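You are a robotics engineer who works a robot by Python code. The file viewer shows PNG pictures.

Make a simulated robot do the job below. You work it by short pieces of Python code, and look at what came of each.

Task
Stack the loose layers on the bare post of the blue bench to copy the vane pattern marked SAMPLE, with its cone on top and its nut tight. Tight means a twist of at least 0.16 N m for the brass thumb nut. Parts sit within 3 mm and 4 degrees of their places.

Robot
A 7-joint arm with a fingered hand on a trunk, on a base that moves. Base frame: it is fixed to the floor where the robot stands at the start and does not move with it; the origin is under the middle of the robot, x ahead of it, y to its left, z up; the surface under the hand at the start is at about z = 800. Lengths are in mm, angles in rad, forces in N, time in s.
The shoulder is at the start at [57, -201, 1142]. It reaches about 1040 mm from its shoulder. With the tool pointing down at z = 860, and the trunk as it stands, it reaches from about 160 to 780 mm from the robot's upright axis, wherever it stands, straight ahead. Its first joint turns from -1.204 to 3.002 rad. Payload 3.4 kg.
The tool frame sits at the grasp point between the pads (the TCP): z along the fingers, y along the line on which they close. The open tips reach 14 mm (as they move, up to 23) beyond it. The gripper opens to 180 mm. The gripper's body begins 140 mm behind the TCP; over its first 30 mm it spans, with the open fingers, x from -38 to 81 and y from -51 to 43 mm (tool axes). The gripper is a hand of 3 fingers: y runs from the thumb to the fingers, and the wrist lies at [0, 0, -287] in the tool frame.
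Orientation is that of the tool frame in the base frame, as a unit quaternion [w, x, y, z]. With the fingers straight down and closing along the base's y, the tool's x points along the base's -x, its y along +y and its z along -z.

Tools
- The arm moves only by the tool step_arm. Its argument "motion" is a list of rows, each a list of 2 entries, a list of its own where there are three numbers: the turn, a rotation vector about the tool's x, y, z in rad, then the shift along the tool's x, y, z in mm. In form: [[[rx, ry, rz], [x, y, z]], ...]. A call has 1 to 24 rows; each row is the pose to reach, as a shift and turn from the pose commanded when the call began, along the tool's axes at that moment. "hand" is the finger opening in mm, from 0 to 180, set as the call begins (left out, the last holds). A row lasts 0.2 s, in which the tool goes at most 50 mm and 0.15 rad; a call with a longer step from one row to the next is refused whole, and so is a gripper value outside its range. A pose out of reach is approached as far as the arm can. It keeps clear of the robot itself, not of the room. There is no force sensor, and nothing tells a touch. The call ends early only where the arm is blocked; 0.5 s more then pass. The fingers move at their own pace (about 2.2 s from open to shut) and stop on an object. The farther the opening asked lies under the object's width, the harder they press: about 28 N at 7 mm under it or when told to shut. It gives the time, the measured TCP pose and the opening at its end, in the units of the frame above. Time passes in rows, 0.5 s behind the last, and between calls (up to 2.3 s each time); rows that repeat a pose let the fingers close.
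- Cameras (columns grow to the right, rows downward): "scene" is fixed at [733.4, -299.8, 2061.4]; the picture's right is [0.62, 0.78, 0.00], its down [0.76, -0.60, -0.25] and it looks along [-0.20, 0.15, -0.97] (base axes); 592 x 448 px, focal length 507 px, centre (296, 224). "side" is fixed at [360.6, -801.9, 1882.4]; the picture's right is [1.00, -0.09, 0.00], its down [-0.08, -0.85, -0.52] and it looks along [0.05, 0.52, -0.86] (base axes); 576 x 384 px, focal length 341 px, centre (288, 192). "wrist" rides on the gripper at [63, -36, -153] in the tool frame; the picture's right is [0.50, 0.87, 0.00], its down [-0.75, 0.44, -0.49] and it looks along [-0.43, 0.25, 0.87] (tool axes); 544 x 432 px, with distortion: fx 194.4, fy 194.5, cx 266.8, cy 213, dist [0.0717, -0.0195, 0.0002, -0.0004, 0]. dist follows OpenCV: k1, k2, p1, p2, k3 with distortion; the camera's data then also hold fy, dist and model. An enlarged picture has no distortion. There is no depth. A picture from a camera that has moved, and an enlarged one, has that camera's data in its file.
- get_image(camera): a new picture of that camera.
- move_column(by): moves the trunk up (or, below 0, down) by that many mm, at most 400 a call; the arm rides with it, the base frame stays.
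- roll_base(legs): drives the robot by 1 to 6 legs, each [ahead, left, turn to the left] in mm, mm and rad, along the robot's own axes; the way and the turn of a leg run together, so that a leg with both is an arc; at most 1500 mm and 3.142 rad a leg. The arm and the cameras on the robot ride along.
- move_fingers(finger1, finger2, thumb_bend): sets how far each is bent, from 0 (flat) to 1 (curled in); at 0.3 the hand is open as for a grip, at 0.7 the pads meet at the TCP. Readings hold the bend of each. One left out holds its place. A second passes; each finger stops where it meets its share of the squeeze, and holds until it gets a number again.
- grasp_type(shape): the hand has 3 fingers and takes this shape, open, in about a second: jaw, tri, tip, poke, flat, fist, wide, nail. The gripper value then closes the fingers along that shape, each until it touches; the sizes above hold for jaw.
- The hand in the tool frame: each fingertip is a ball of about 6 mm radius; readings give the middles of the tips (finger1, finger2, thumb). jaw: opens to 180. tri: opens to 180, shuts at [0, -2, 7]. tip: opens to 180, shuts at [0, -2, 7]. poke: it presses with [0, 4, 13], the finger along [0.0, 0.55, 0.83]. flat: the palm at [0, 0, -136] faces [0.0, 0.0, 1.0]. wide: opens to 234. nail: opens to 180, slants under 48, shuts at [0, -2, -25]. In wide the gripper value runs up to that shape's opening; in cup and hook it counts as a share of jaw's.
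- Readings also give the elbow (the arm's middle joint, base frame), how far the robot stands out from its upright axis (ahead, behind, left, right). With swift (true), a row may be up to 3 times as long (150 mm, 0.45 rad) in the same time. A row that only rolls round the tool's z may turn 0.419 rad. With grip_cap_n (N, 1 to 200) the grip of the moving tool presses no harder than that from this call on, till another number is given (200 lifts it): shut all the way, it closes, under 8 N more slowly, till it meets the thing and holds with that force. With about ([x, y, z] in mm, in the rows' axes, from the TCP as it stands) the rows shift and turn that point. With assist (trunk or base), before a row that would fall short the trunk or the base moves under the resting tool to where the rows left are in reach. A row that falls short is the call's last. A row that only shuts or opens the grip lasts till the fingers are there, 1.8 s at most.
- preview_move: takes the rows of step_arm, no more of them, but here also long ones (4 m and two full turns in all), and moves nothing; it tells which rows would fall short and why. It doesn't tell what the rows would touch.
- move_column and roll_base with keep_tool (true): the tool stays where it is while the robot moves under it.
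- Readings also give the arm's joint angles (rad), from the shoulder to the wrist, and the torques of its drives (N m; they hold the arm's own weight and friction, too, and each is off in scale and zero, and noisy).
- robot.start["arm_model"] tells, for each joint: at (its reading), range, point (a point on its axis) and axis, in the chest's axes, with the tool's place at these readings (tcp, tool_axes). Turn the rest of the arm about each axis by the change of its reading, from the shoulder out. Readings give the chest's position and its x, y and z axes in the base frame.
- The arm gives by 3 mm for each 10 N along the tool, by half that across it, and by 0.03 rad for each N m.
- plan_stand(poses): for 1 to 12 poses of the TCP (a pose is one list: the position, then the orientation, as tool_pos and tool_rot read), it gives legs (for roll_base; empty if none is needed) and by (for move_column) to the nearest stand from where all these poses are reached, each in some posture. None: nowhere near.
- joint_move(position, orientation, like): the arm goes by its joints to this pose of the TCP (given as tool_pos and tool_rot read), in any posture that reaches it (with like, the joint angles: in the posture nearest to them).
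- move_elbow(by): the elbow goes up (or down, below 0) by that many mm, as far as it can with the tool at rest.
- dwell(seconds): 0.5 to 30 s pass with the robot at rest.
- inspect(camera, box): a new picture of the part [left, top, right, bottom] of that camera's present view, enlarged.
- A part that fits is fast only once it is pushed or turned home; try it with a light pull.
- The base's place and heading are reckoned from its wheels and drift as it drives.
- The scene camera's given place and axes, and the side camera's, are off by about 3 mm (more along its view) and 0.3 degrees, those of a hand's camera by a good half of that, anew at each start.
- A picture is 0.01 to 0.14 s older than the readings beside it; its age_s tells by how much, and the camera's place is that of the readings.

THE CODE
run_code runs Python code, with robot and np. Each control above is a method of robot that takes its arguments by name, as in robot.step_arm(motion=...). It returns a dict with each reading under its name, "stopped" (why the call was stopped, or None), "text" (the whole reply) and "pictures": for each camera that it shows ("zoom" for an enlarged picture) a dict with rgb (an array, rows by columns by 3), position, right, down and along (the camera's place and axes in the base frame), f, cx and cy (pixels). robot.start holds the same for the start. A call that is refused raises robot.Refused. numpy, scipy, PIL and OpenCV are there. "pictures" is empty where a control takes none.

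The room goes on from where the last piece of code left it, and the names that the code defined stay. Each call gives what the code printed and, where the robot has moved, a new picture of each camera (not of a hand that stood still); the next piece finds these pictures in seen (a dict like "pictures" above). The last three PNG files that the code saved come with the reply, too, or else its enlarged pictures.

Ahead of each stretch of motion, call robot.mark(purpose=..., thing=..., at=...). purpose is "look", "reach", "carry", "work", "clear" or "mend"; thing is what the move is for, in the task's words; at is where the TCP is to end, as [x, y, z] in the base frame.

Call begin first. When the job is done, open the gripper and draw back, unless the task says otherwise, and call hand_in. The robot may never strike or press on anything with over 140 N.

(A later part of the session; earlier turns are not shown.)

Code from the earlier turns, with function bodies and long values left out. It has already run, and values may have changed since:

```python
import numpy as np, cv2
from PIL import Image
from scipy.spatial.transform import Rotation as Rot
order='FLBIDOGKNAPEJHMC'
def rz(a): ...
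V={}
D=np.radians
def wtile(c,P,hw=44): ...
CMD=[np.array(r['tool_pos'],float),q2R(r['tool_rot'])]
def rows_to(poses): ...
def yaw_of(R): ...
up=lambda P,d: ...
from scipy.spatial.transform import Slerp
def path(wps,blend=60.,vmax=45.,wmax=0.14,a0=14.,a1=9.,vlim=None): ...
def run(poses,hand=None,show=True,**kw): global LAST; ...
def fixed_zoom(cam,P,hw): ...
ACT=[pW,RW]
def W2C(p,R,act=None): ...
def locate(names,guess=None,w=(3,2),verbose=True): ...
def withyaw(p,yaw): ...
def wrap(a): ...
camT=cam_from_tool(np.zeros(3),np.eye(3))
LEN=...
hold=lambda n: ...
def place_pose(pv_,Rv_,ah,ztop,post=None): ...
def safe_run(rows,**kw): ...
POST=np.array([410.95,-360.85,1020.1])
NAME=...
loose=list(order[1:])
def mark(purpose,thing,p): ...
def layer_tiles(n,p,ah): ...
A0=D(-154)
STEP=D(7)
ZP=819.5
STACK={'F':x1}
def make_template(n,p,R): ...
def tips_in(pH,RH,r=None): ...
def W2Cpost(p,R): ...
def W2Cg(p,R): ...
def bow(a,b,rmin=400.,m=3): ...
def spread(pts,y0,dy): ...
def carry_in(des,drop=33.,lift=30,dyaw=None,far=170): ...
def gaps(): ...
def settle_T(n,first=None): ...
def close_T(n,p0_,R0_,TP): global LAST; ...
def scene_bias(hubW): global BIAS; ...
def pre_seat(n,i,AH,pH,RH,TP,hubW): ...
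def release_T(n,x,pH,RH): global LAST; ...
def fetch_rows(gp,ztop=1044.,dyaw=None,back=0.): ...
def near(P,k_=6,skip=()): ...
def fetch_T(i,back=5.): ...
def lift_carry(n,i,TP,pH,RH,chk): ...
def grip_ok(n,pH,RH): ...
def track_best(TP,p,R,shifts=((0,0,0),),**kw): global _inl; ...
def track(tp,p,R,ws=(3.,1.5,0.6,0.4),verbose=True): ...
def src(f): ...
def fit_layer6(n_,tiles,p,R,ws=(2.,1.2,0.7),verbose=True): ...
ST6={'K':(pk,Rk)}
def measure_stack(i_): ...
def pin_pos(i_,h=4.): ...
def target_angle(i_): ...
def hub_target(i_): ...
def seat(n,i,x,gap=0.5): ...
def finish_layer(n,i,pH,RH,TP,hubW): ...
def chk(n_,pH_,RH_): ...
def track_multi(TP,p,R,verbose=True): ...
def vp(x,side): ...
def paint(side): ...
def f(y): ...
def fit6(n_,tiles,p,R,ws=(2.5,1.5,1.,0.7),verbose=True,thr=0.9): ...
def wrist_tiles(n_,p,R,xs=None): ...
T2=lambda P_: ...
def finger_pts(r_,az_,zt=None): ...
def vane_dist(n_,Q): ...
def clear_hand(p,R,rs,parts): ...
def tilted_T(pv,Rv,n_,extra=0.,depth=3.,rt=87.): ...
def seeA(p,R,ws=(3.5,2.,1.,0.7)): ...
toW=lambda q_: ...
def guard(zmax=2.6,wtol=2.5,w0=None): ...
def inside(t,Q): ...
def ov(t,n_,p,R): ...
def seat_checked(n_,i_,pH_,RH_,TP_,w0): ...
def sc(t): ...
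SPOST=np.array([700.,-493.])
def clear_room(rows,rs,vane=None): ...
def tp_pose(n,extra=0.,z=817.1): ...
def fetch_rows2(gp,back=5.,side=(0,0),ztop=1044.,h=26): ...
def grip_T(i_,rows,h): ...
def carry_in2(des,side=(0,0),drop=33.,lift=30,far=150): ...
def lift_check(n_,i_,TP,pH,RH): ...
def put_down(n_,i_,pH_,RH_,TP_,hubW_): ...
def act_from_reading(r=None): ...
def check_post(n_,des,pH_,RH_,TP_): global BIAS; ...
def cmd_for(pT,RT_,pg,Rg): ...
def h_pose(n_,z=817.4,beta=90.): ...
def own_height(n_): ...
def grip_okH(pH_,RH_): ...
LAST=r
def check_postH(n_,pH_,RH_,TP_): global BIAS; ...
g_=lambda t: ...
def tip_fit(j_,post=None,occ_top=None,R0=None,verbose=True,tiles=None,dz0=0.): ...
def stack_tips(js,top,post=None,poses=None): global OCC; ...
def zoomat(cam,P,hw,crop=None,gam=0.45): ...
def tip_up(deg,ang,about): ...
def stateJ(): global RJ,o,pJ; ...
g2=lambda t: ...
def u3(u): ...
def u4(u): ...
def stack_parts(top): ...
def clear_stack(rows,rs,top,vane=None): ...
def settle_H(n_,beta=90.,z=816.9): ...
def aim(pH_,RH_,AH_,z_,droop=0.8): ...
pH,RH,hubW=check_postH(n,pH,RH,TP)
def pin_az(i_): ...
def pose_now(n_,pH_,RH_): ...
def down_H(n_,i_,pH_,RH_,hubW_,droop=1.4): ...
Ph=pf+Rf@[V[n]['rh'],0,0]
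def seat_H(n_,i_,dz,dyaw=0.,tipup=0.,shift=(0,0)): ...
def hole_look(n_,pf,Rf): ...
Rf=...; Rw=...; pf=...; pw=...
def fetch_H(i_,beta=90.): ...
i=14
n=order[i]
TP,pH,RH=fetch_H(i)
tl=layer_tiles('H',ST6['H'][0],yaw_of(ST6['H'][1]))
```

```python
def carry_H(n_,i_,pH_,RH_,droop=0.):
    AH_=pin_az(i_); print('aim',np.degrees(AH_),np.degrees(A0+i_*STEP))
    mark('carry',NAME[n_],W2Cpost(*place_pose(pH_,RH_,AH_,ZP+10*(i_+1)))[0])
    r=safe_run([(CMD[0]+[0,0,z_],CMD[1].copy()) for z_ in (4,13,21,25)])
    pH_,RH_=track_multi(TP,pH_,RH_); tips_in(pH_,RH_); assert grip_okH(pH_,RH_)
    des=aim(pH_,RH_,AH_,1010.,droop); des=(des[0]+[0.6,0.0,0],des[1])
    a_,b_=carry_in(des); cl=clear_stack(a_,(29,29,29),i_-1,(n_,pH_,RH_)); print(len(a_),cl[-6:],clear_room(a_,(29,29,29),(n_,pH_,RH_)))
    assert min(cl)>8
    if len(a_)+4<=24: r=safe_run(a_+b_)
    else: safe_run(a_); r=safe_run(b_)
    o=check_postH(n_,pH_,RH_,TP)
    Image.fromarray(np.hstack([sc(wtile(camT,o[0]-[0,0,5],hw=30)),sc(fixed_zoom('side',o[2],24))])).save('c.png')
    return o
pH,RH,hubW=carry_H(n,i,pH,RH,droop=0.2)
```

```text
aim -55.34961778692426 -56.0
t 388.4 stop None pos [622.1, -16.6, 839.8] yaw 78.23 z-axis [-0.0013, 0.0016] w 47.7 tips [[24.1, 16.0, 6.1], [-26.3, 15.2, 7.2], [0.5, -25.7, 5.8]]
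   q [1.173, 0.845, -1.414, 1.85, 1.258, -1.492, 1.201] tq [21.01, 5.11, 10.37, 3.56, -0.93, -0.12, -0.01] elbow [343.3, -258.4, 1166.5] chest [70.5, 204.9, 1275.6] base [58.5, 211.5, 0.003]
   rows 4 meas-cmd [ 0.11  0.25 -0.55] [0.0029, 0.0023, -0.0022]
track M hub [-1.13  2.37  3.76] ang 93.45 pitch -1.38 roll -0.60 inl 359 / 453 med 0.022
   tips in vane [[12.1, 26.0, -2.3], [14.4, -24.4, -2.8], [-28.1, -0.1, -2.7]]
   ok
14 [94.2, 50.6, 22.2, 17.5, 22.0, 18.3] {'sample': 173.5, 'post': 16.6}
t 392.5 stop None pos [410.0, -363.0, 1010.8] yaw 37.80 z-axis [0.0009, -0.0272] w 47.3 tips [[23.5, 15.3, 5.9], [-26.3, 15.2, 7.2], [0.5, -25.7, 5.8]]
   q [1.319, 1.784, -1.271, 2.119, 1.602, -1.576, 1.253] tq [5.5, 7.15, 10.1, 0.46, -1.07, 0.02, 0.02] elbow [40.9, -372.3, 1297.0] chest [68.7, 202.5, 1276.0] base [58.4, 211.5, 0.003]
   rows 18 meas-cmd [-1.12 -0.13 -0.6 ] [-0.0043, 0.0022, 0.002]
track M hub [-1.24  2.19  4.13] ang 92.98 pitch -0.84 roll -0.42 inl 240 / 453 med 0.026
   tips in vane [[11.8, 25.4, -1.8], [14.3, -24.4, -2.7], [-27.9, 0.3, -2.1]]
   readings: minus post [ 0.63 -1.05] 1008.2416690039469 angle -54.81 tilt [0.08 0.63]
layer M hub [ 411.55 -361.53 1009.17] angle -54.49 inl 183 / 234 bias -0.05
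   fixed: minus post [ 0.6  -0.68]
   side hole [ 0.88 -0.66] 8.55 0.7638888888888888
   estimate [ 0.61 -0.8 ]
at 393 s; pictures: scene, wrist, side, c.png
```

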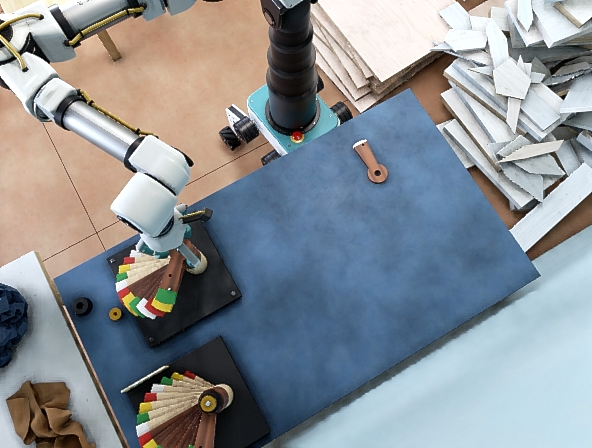

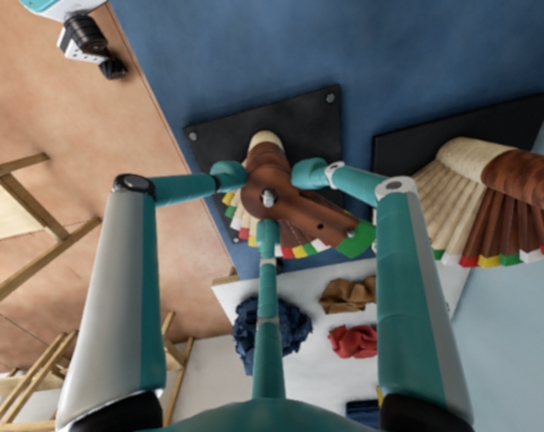

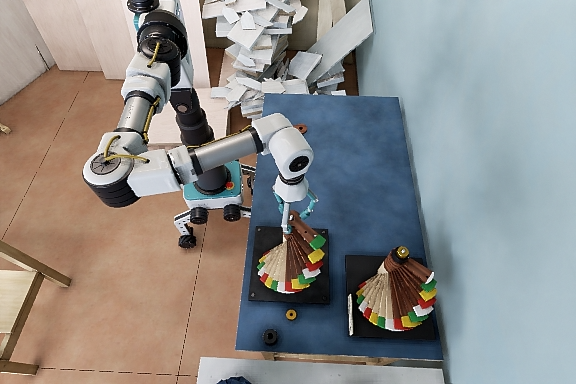

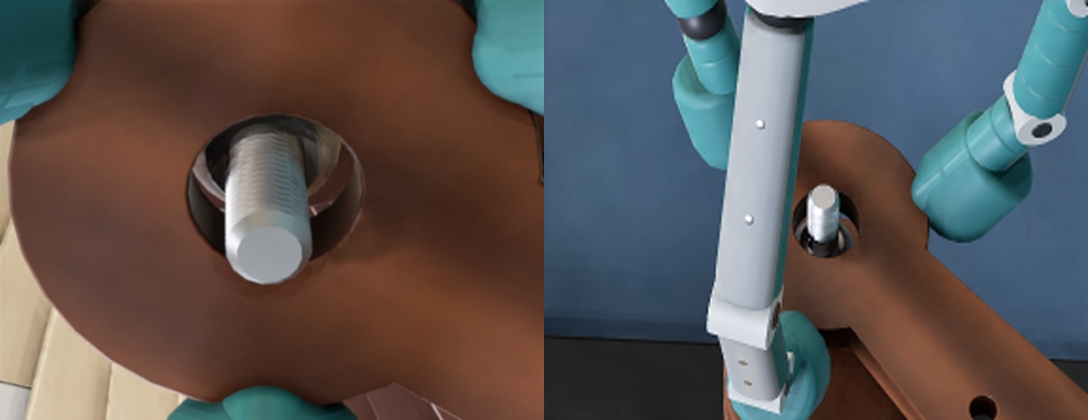

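```python
def down_H(n_,i_,pH_,RH_,hubW_,droop=0.2):
    w0=LAST['width']; zt=ST6[order[i_-1]][0][2]+10+10.0
    p_,R_=W2C(*aim(pH_,RH_,pin_az(i_),hubW_[2],droop)); H=hubW_[2]-zt
    ds_=[2,5,8.5,12]; ds_=[d_ for d_ in ds_ if d_<H-3]; rest=H-ds_[-1]; m=int(np.ceil(rest/8.))+1
    ds_+=list(ds_[-1]+rest*np.sin(np.linspace(0,np.pi/2,m+1)[1:])**1.3)
    r=safe_run([(p_+[0,0,-d_],R_) for d_ in ds_]); guard(3.,w0=w0)
    return pose_now(n_,pH_,RH_)
def layer_tiles(n_,p,ah):
    out=[]
    for s_ in ((20,LEN[n_]-45) if LEN[n_]<125 else (25,LEN[n_]-50)):
        Q=p+rz(ah)@[s_,0,0]; out+= [fixed_zoom('scene',Q,44),fixed_zoom('side',Q,40)]
    return out
pH,RH,pw,Rw,pf,Rf=down_H(n,i,pH,RH,hubW)
print('pin top in layer frame: fixed',Rf.T@(pin_pos(i,7)-pf),'readings',Rw.T@(pin_pos(i,7)-pw),V[n]['rh'])
hole_look(n,pf,Rf)
```

```text
t 394.3 stop None pos [410.0, -361.6, 984.0] yaw 37.19 z-axis [0.0019, -0.012] w 47.3 tips [[23.9, 16.4, 6.0], [-26.3, 15.2, 7.2], [0.5, -25.7, 5.8]]
   q [1.283, 1.785, -1.314, 2.11, 1.585, -1.503, 1.257] tq [5.14, 7.55, 9.38, 1.23, -0.61, -0.13, -0.01] elbow [40.5, -373.1, 1300.4] chest [68.7, 202.2, 1276.0] base [58.4, 211.5, 0.003]
   rows 7 meas-cmd [-0.54  0.53  0.05] [-0.0029, 0.0003, 0.0007]
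track M hub [-1.29  2.38  4.22] ang 93.01 pitch -0.62 roll -0.33 inl 213 / 453 med 0.024
   readings [ 411.64 -360.62  981.31] [-55.45  -0.01   0.03]
fit6 M [ 411.09 -360.86  981.56] [-55.32   0.32   0.02] inl [(84, 113), (147, 196), (99, 129), (141, 203)]
pin top in layer frame: fixed [ 59.9    0.07 -13.05] readings [ 59.71  -0.4  -13.15] 59
at 394 s; pictures: scene, wrist, side, c.png
```

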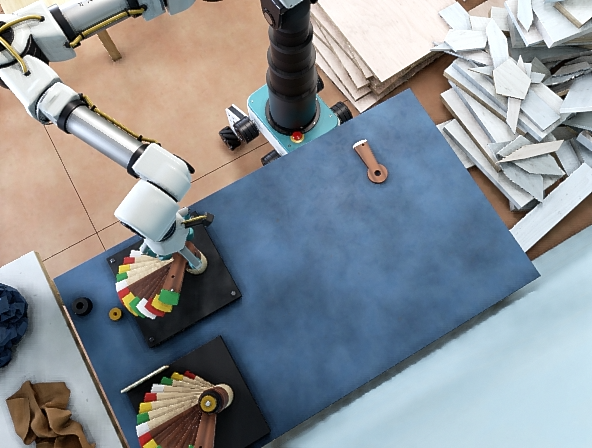

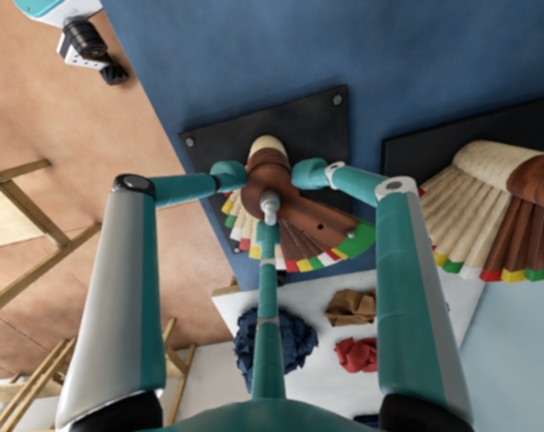

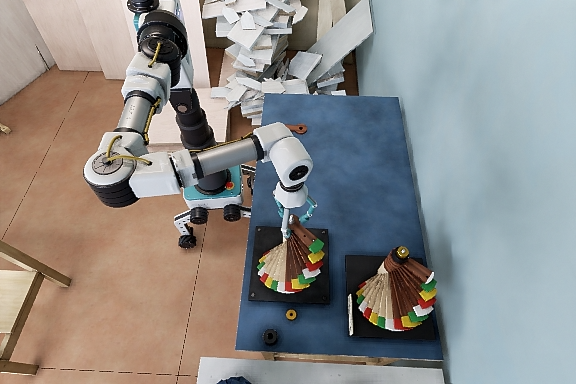

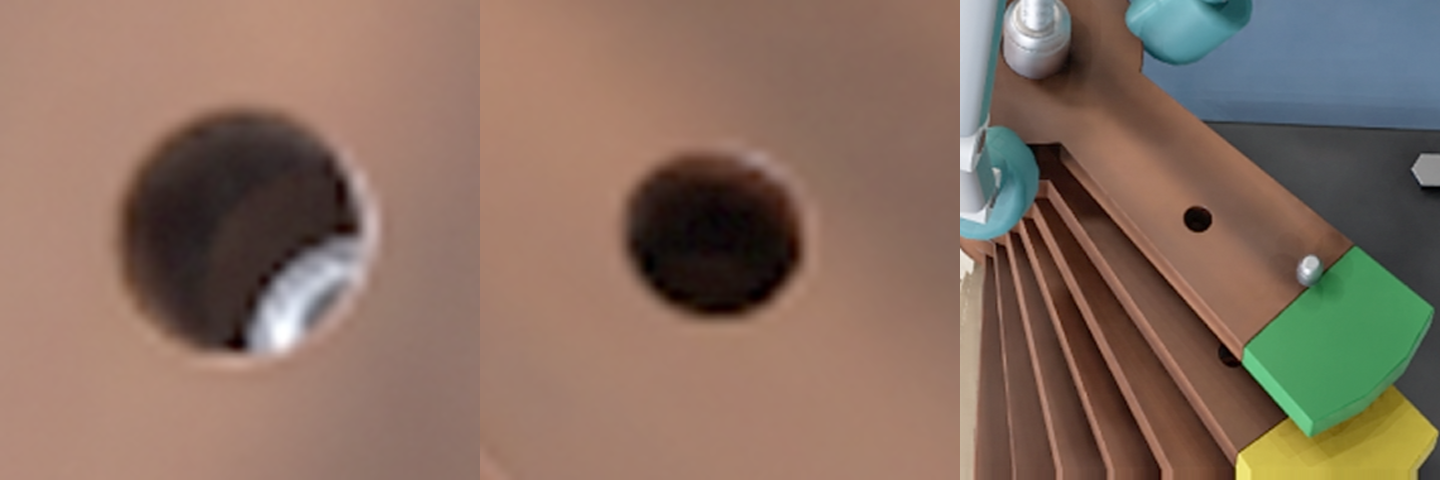

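```python
seat_H(n,i,-10.3,dyaw=-0.1,shift=0.7*np.array([0.57,-0.82]))
pH,RH,pw,Rw,pf,Rf=pose_now(n,pH,RH)
print('pin top in layer frame: fixed',Rf.T@(pin_pos(i,7)-pf))
if pf[2]<ST6[order[i-1]][0][2]+12.:
    mark('clear',NAME[n],[CMD[0][0],CMD[0][1],1052])
    r=run(hold(1),hand=66.)
    pH,RH,pw,Rw,pf,Rf=pose_now(n,pH,RH)
hole_look(n,pf,Rf)
```

```text
t 395.7 stop None pos [410.2, -362.3, 972.5] yaw 37.19 z-axis [0.0026, -0.0139] w 47.3 tips [[23.8, 14.7, 6.4], [-26.3, 15.2, 7.2], [0.5, -25.7, 5.8]]
   q [1.269, 1.782, -1.328, 2.11, 1.569, -1.477, 1.258] tq [4.89, 6.86, 9.48, 1.25, -0.35, -0.02, -0.02] elbow [40.0, -371.8, 1298.0] chest [68.6, 202.2, 1276.0] base [58.5, 211.5, 0.003]
   rows 5 meas-cmd [-0.74  0.41 -1.15] [-0.0048, -0.0003, 0.0025]
track M hub [-1.29  2.22  4.44] ang 92.89 pitch 0.03 roll -0.11 inl 218 / 453 med 0.025
   readings [ 411.74 -361.21  969.6 ] [-55.33  -0.77  -0.22]
fit6 M [ 411.48 -361.27  971.66] [-55.3   -0.44   0.62] inl [(92, 114), (130, 190), (100, 128), (133, 192)]
pin top in layer frame: fixed [59.23 -0.09 -3.93]
t 397.1 stop None pos [409.3, -360.7, 972.7] yaw 37.19 z-axis [0.0019, -0.012] w 65.5 tips [[33.7, 19.5, 8.2], [-33.8, 19.8, 7.5], [-0.5, -39.0, 6.9]]
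   q [1.267, 1.782, -1.33, 2.11, 1.571, -1.475, 1.257] tq [5.92, 7.97, 10.26, 0.2, -0.96, -0.06, -0.02] elbow [40.0, -371.8, 1298.0] chest [68.6, 202.4, 1276.0] base [58.5, 211.6, 0.003]
   rows 1 meas-cmd [-1.64  2.01 -0.95] [-0.0029, 0.0003, 0.0025]
track M hub [-1.56  3.23  4.69] ang 92.80 pitch -1.69 roll -0.06 inl 226 / 453 med 0.028
   readings [ 411.24 -360.57  969.55] [-55.25   1.06  -0.24]
fit6 M [ 411.64 -361.35  970.8 ] [-55.24   1.12   0.05] inl [(88, 114), (146, 205), (108, 139), (141, 198)]
at 397 s; pictures: scene, wrist, side, c.png
```

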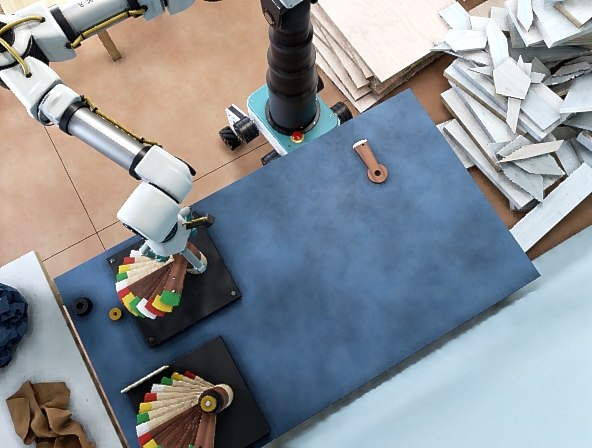

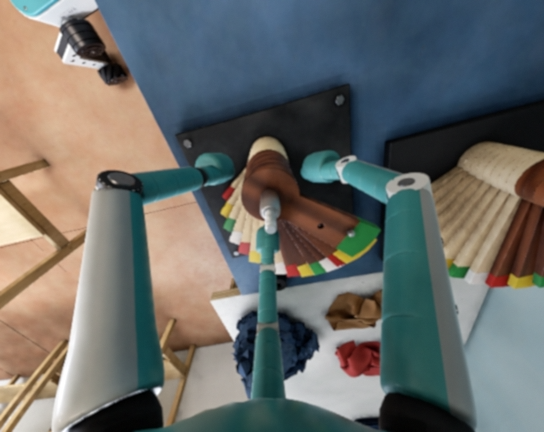

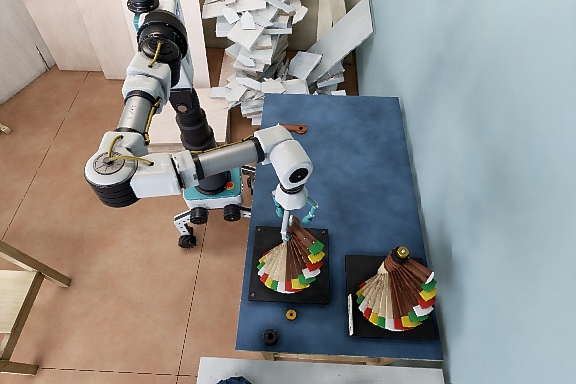

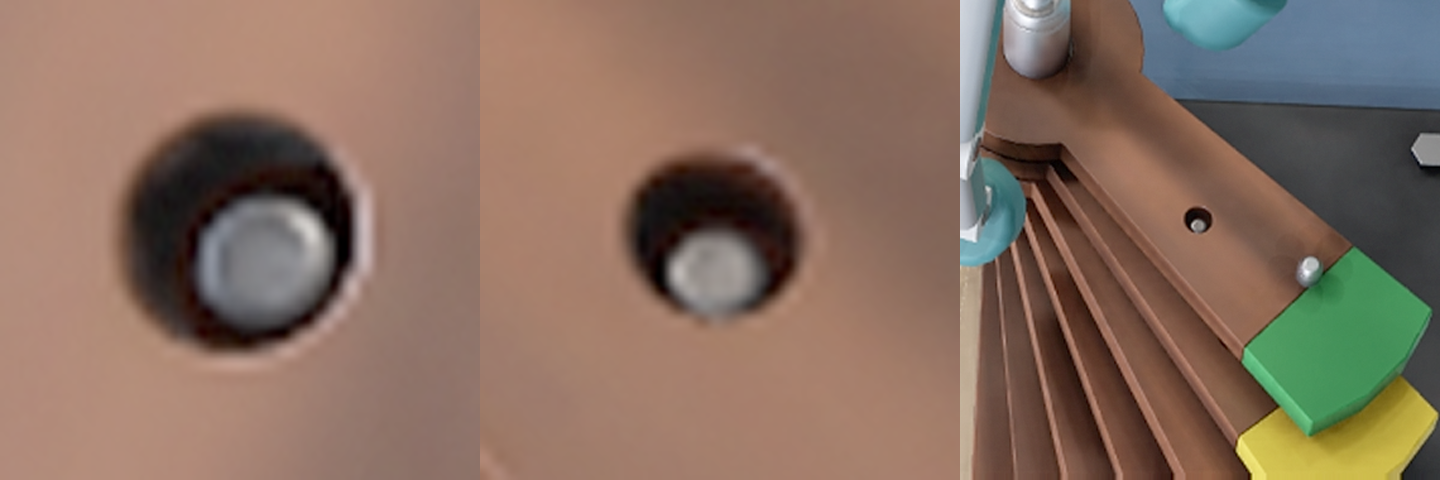

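```python
ST6[n]=(pf,Rf)
i=15; n=order[i]; print(NAME[n])
gp=h_pose(n,beta=210.)
print(np.degrees(yaw_of(gp[1])),robot.preview_move(motion=rows_to([up((CMD[0],CMD[1]),80),W2Cg(*up(gp,100)),W2Cg(*gp)]))['text'])
def own_height(n_):
    p_=V[n_]['hub']; R_=rz(V[n_]['ah'])
    return fit6(n_,wrist_tiles(n_,p_,R_,xs=(0,45,max(75,LEN[n_]-45))),p_,R_,ws=(2.5,1.2,.7))
TP,pH,RH=fetch_H(i,beta=210.)
tl=layer_tiles('M',ST6['M'][0],yaw_of(ST6['M'][1]))
Image.fromarray(np.vstack([np.hstack([sc(tl[0]),sc(tl[1])]),np.hstack([sc(tl[2]),sc(tl[3])])])).save('c.png')
```

```text
layer 16 (dark, white tip)
19.521049949335975 every row is in reach
fingertips at the last pose, as now bent (base frame): [[544.0, 136.0, 807.0], [479.0, 114.0, 807.0], [492.0, 181.0, 807.0]]
17 [6.1, 22.4, 22.9, 17.1, 47.4, 85.0, 119.0, 152.6]
t 401.1 stop None pos [505.5, 143.7, 839.6] yaw 19.11 z-axis [0.0036, 0.0026] w 65.5 tips [[33.7, 19.5, 8.2], [-33.5, 19.7, 6.9], [-0.5, -39.0, 6.9]]
   q [1.134, 0.658, -1.506, 2.168, 1.145, -1.593, 2.728] tq [18.65, 2.31, 8.96, 4.13, -1.06, 0.02, -0.04] elbow [378.5, -202.3, 1129.7] chest [69.1, 205.7, 1274.9] base [58.5, 211.5, 0.003]
   rows 17 meas-cmd [ 1.24  0.07 -1.6 ] [0.0026, -0.0036, -0.0019]
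locate w80 ['Chub', 'Chole'] rms px 0.01 
   tool [503.54 147.48 841.26] yaw 19.64 z [0.0023, -0.0001] vs guess [ 1.05 -0.61 -2.14] [-0.0001, -0.0023, 0.0021]
fit6 C [502.42 147.96 811.12] [166.02  -0.33   0.5 ] inl [(105, 108), (120, 121), (71, 72)]
fit6 M [ 411.55 -361.4   971.07] [-55.15   1.32  -0.02] inl [(136, 191), (164, 221), (121, 151), (165, 224)]
t 402.6 stop None pos [504.0, 144.3, 814.0] yaw 19.11 z-axis [0.0036, 0.0026] w 65.5 tips [[33.6, 20.0, 6.9], [-33.5, 19.7, 6.9], [-0.5, -39.0, 6.9]]
   q [1.096, 0.651, -1.529, 2.138, 1.093, -1.562, 2.717] tq [17.75, 3.49, 8.43, 4.16, -0.99, -0.07, -0.01] elbow [375.7, -197.1, 1120.3] chest [68.9, 205.8, 1275.0] base [58.5, 211.5, 0.003]
   rows 5 meas-cmd [ 0.78  0.07 -1.64] [0.0025, -0.006, 0.0002]
locate w81 ['Chub', 'Chole'] rms px 0.00 
   tool [502.04 148.07 816.05] yaw 19.56 z [0.0001, 0.0002] vs guess [-0.46 -0.01 -0.85] [0.0002, -0.0001, 0.0007]
   gaps [-0.09 -0.11 -0.09]
fit6 C [502.26 147.76 810.59] [165.91  -0.51   0.56] inl [(105, 105), (110, 110), (69, 69)]
measure C [502.54 148.09 811.68] ah 166.03 rh 86.98 8.438404571301321 1.0 3.3500408133056445 1.0
flat [0.48 0.15 4.37] -146.47276772879394
   tips in vane [[-38.6, -1.7, -2.5], [17.5, 35.1, -2.5], [22.4, -32.1, -2.5]]
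t 404.0 stop None pos [503.9, 144.0, 813.8] yaw 19.11 z-axis [0.002, 0.0003] w 46.9 tips [[24.2, 14.9, 6.9], [-25.5, 14.7, 7.0], [0.2, -25.1, 6.2]]
   q [1.096, 0.651, -1.529, 2.138, 1.093, -1.564, 2.717] tq [18.23, 3.15, 8.88, 4.44, -1.0, 0.08, -0.01] elbow [375.7, -197.1, 1120.3] chest [68.8, 205.7, 1274.9] base [58.4, 211.5, 0.003]
   rows 1 meas-cmd [ 0.68 -0.23 -1.84] [0.0002, -0.0043, 0.0002]
track C hub [-0.65  3.05  3.45] ang -144.40 pitch 0.64 roll 1.69 inl 319 / 350 med 0.011
   tips in vane [[-27.1, -4.7, -3.3], [13.4, 24.0, -3.0], [15.7, -23.3, -3.6]]
at 404 s; pictures: scene, wrist, side, c.png
```

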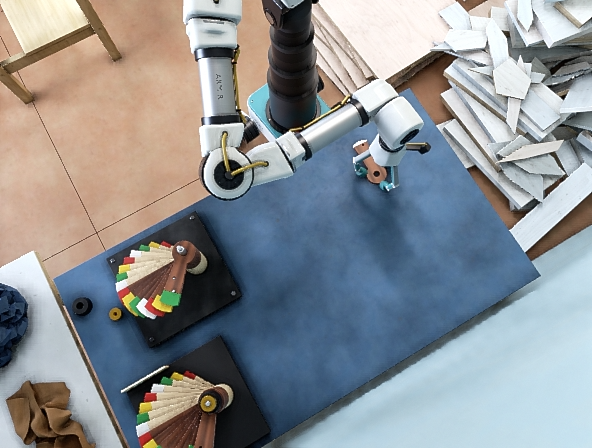

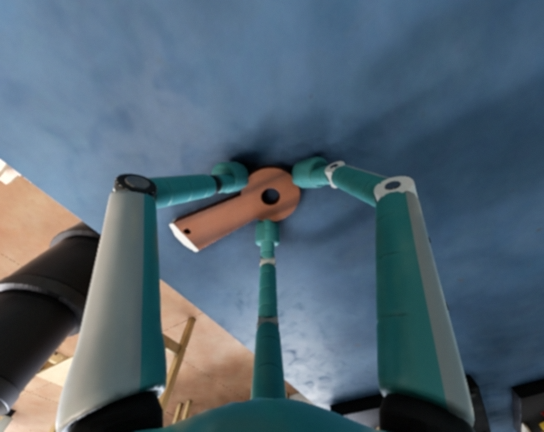

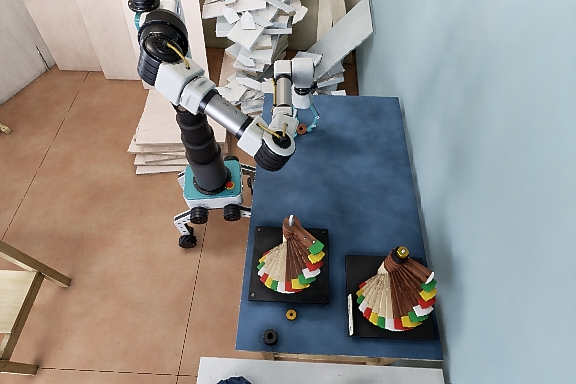

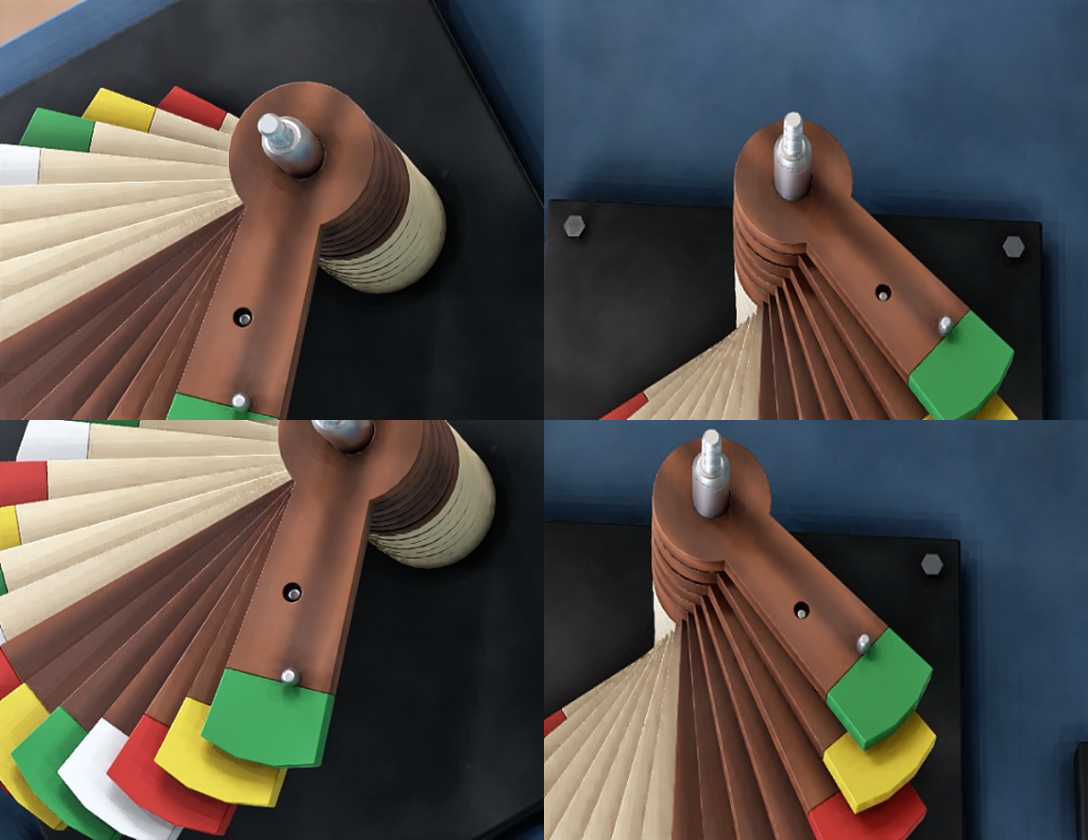

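```python
pH,RH,hubW=carry_H(n,i,pH,RH,droop=0.5)
```

```text
aim -48.23792910723134 -49.00000000000001
t 405.6 stop None pos [503.3, 144.9, 840.4] yaw 19.23 z-axis [-0.0016, -0.0023] w 46.5 tips [[25.9, 14.9, 8.1], [-25.8, 15.8, 6.7], [0.2, -25.1, 6.2]]
   q [1.127, 0.653, -1.496, 2.168, 1.148, -1.609, 2.731] tq [19.49, 3.12, 9.69, 4.74, -0.89, -0.1, -0.03] elbow [377.9, -197.9, 1131.5] chest [69.2, 205.7, 1274.9] base [58.5, 211.5, 0.003]
   rows 4 meas-cmd [ 0.08  0.67 -0.24] [-0.0024, -0.0007, 0.0022]
track C hub [-0.39  3.09  3.52] ang -145.00 pitch 0.89 roll 1.65 inl 314 / 350 med 0.012
   tips in vane [[-28.4, -5.3, -4.3], [13.5, 25.1, -2.7], [15.6, -23.3, -3.6]]
   ok
22 [29.0, 23.4, 15.9, 18.0, 22.3, 18.4] {'sample': 194.3, 'post': 15.0}
t 410.5 stop None pos [410.3, -368.5, 1043.7] yaw 166.22 z-axis [0.0063, 0.0355] w 45.7 tips [[24.7, 16.4, 6.8], [-25.8, 15.8, 6.7], [0.2, -25.1, 6.2]]
   q [1.401, 1.777, -1.236, 2.047, 1.698, -1.67, -1.045] tq [5.58, 4.6, 10.69, -0.07, -0.9, -0.17, -0.04] elbow [40.2, -372.9, 1296.2] chest [68.0, 202.1, 1272.6] base [58.4, 211.5, 0.003]
   rows 22 meas-cmd [-0.28  0.06 -0.4 ] [-0.0017, -0.0007, -0.0024]
t 411.8 stop None pos [411.1, -367.7, 1011.2] yaw 166.22 z-axis [0.0061, 0.0335] w 46.2 tips [[24.7, 16.4, 6.8], [-25.8, 15.8, 6.7], [0.2, -25.1, 6.2]]
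   q [1.356, 1.785, -1.29, 2.058, 1.663, -1.578, -1.051] tq [5.37, 6.57, 10.18, 0.53, -1.06, 0.01, 0.0] elbow [37.4, -372.2, 1296.1] chest [68.0, 202.0, 1272.6] base [58.5, 211.5, 0.003]
   rows 4 meas-cmd [0.52 0.86 0.1 ] [-0.0037, -0.0004, -0.0024]
track C hub [0.19 3.18 2.86] ang -144.84 pitch 0.07 roll 0.65 inl 103 / 350 med 0.050
   tips in vane [[-27.7, -3.3, -3.9], [14.0, 25.3, -3.6], [16.3, -23.1, -3.6]]
   readings: minus post [1.92 0.08] 1009.9465927220402 angle -48.57 tilt [ 0.1  -1.44]
layer C hub [ 412.24 -360.46 1008.29] angle -48.90 inl 329 / 415 bias -0.04
   fixed: minus post [1.29 0.39]
   side hole [0.92 0.08] 8.66 0.4861111111111111
   estimate [1.48 0.3 ]
at 412 s; pictures: scene, wrist, side, c.png
```

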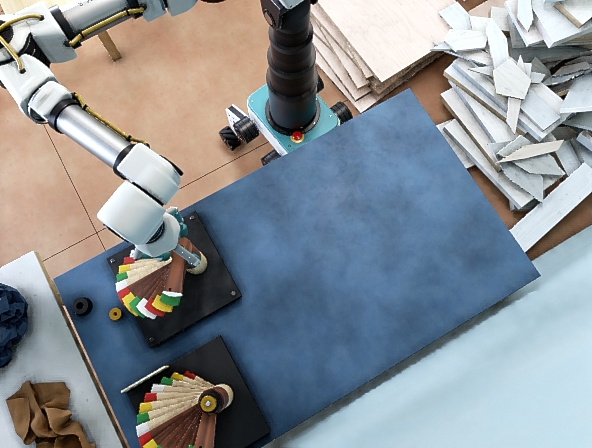

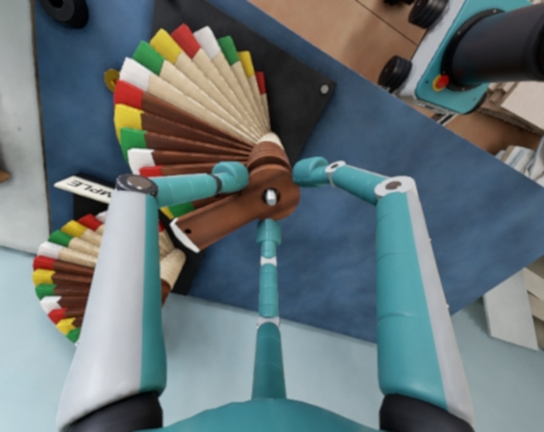

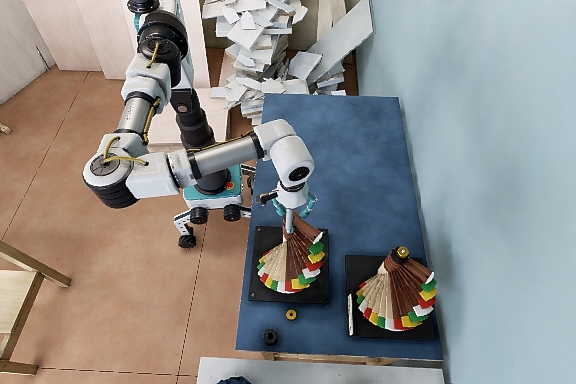

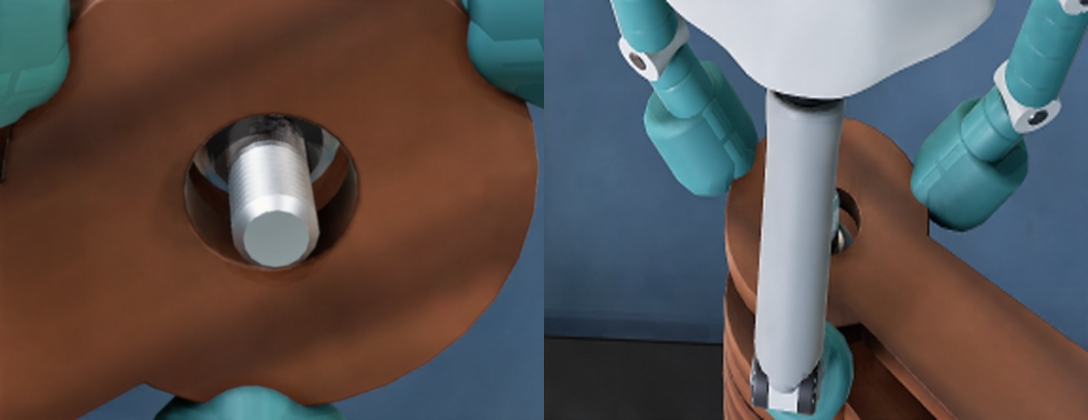

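```python
def edge_in_hand(n_,pH_,RH_):
    pw,Rw=ACT[0]+ACT[1]@pH_,ACT[1]@RH_
    a_=fit6(n_,wrist_tiles(n_,pw,Rw,xs=(0,45,75)),pw,Rw,ws=(2.,1.2,.7,.5))
    return ACT[1].T@(a_[0]-ACT[0]),ACT[1].T@a_[1]
pe,Re=edge_in_hand(n,pH,RH); print(pe,pH)
pf,Rf=fit6(n,layer_tiles(n,hubW,D(-48.7)),hubW,ACT[1]@Re,ws=(2.,1.2,.7))
assert np.linalg.norm(pe-pH)<2
ACT[0]=ACT[0]+ACT[1]@(pH-pe); pH,RH=pe,Re
TP=make_template(n,pH,RH)
pH,RH,pw,Rw,pf,Rf=down_H(n,i,pH,RH,hubW,droop=0.5)
print('pin top in layer frame: fixed',Rf.T@(pin_pos(i,7)-pf),'readings',Rw.T@(pin_pos(i,7)-pw),V[n]['rh'])
hole_look(n,pf,Rf)
```

```text
fit6 C [ 413.   -360.63 1007.5 ] [-48.56   0.61   1.26] inl [(70, 91), (91, 99), (69, 69)]
[-0.39  3.19  4.14] [0.19 3.18 2.86]
fit6 C [ 412.02 -360.67 1008.41] [-48.76   0.27   1.38] inl [(61, 87), (107, 131), (68, 94), (103, 131)]
t 413.6 stop None pos [408.8, -368.2, 993.2] yaw 166.79 z-axis [-0.0056, 0.0208] w 46.2 tips [[24.7, 16.4, 6.8], [-25.8, 15.8, 6.7], [0.2, -25.1, 6.2]]
   q [1.328, 1.784, -1.316, 2.066, 1.632, -1.543, -1.049] tq [5.07, 6.84, 9.88, 0.83, -0.62, -0.28, -0.03] elbow [41.6, -370.3, 1291.7] chest [68.1, 201.9, 1272.6] base [58.5, 211.5, 0.003]
   rows 6 meas-cmd [-0.38  0.6  -0.25] [-0.0004, -0.0042, 0.0018]
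track C hub [-0.64  2.89  4.1 ] ang -144.46 pitch 0.50 roll -0.23 inl 262 / 314 med 0.011
   readings [ 411.25 -361.74  990.64] [-48.39   0.6    0.78]
fit6 C [ 410.48 -361.04  990.2 ] [-48.68   0.21   0.81] inl [(56, 79), (96, 127), (62, 86), (102, 130)]
pin top in layer frame: fixed [ 88.17   1.17 -13.82] readings [ 87.24   0.62 -13.66] 87
at 414 s; pictures: scene, wrist, side, c.png
```

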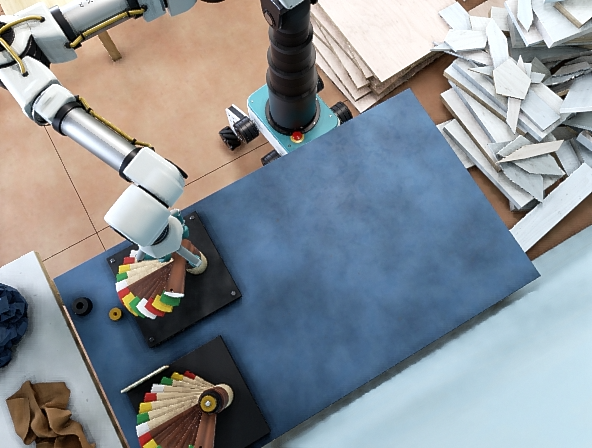

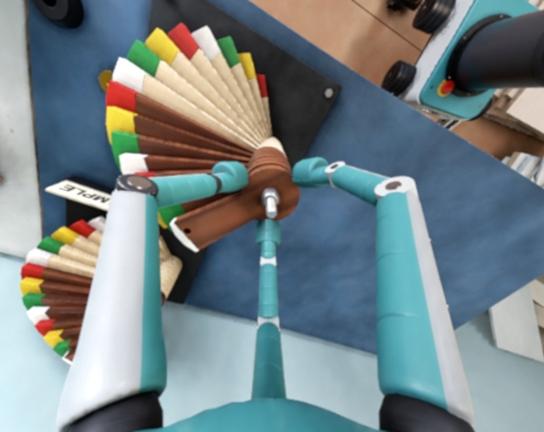

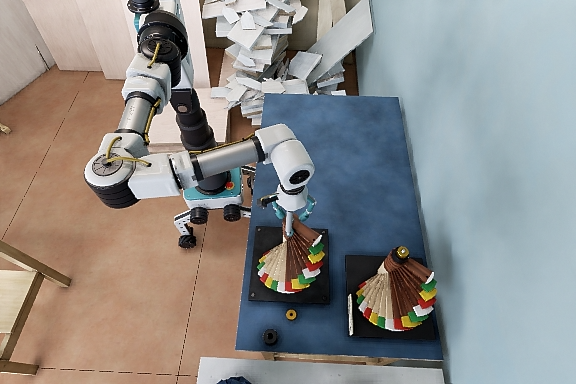

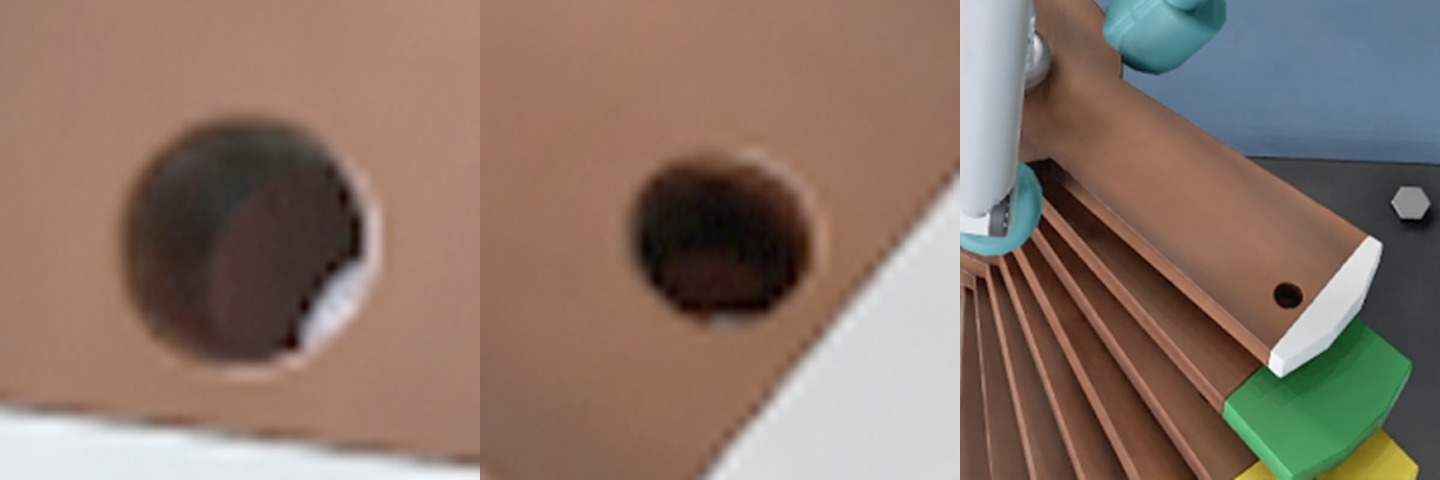

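```python
seat_H(n,i,-9.3,dyaw=0.3,tipup=-0.3,shift=(0.85,-0.25))
pH,RH,pw,Rw,pf,Rf=pose_now(n,pH,RH)
print('pin top in layer frame: fixed',Rf.T@(pin_pos(i,7)-pf))
if pf[2]<ST6[order[i-1]][0][2]+12.:
    mark('clear',NAME[n],[CMD[0][0],CMD[0][1],1052])
    r=run(hold(1),hand=66.)
    pH,RH,pw,Rw,pf,Rf=pose_now(n,pH,RH)
hole_look(n,pf,Rf)
```

```text
t 415.0 stop None pos [410.2, -368.1, 983.5] yaw 166.79 z-axis [-0.0076, 0.021] w 46.2 tips [[24.7, 16.4, 6.8], [-25.8, 15.8, 6.7], [0.2, -25.1, 6.2]]
   q [1.314, 1.78, -1.33, 2.063, 1.621, -1.518, -1.051] tq [5.27, 7.33, 10.03, 0.7, -0.96, -0.14, 0.04] elbow [43.4, -373.7, 1295.5] chest [68.0, 202.0, 1272.6] base [58.5, 211.5, 0.003]
   rows 5 meas-cmd [ 0.12  0.99 -0.65] [-0.0041, -0.0057, -0.0034]
track C hub [-0.52  2.86  4.07] ang -144.69 pitch 0.50 roll -0.39 inl 261 / 314 med 0.012
   readings [ 412.51 -361.64  980.98] [-48.16   0.69   0.86]
fit6 C [ 411.21 -361.46  981.38] [-48.44   0.34   0.62] inl [(75, 92), (104, 127), (67, 84), (104, 130)]
pin top in layer frame: fixed [87.35  0.67 -4.79]
t 416.2 stop None pos [410.4, -368.0, 983.3] yaw 166.80 z-axis [-0.0149, 0.0279] w 66.7 tips [[34.2, 19.2, 7.1], [-33.6, 20.5, 7.1], [-0.2, -39.2, 6.7]]
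   q [1.314, 1.773, -1.328, 2.054, 1.63, -1.525, -1.054] tq [5.57, 6.54, 10.22, 0.74, -0.95, -0.07, 0.01] elbow [46.7, -370.9, 1295.4] chest [68.0, 202.1, 1272.6] base [58.5, 211.5, 0.003]
   rows 1 meas-cmd [ 0.32  1.09 -0.85] [0.0028, 0.0016, -0.0033]
track C hub [-0.38  2.33  4.88] ang -145.18 pitch -0.70 roll -0.83 inl 249 / 314 med 0.013
   readings [ 412.42 -361.98  979.97] [-47.66   2.46   1.27]
fit6 C [ 411.13 -361.73  979.97] [-48.03   1.76   1.19] inl [(78, 100), (109, 146), (78, 95), (117, 145)]
at 416 s; pictures: scene, wrist, side, c.png
```

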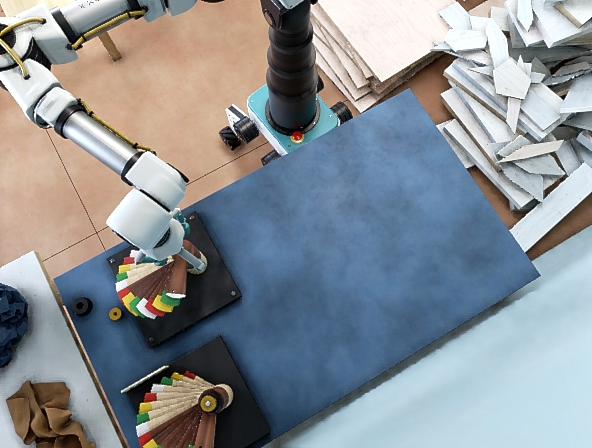

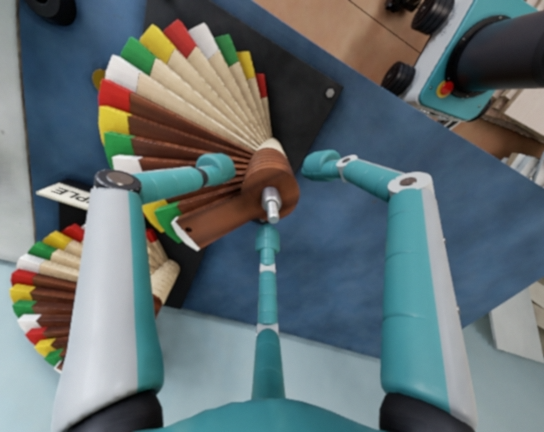

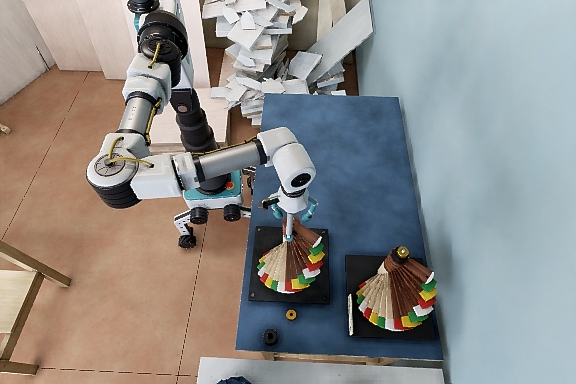

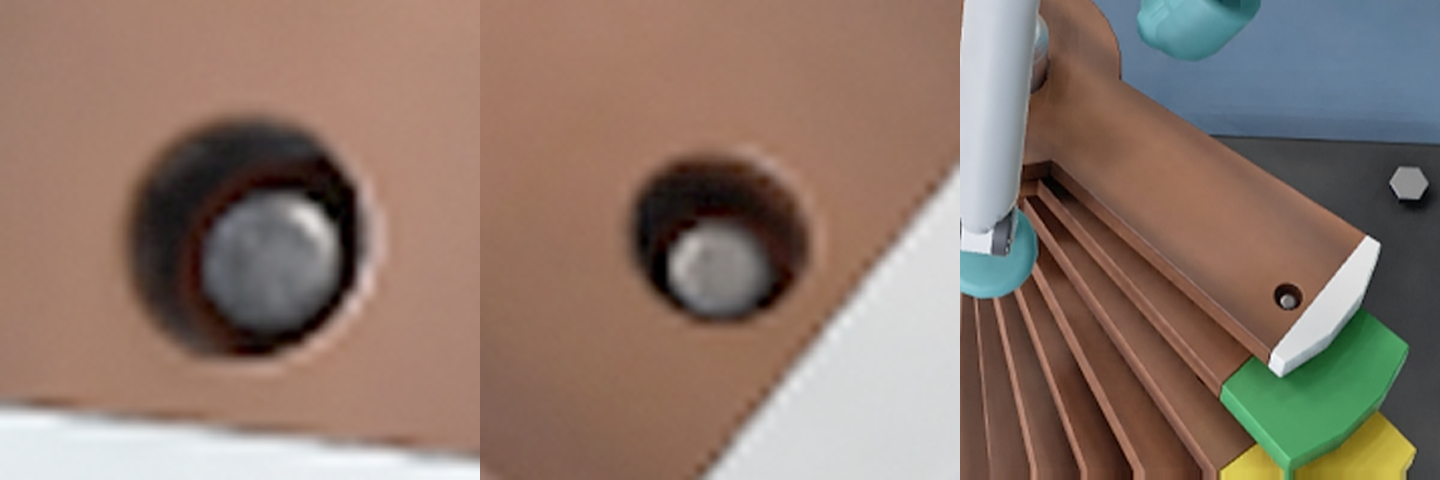

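```python
ST6[n]=(pf,Rf)
CONE=np.array([321.8,-641.9,823.2]); NUT=np.array([388.4,-586.8,815.8])
ts=[fixed_zoom('scene',CONE,20),fixed_zoom('scene',NUT,14),fixed_zoom('scene',np.r_[SPOST,1000],22),fixed_zoom('side',CONE,16),fixed_zoom('side',NUT,12),fixed_zoom('side',np.r_[SPOST,1000],16)]
Image.fromarray(np.vstack([np.hstack([g_(t) for t in ts[:3]]),np.hstack([g_(t) for t in ts[3:]])])).save('c.png')
Image.fromarray(cv2.resize(fixed_zoom('side',np.array([350,-640,810.]),70)['rgb'],None,fx=1.6,fy=1.6)).save('b.png')
```

```text
at 416 s; pictures: c.png, b.png
```

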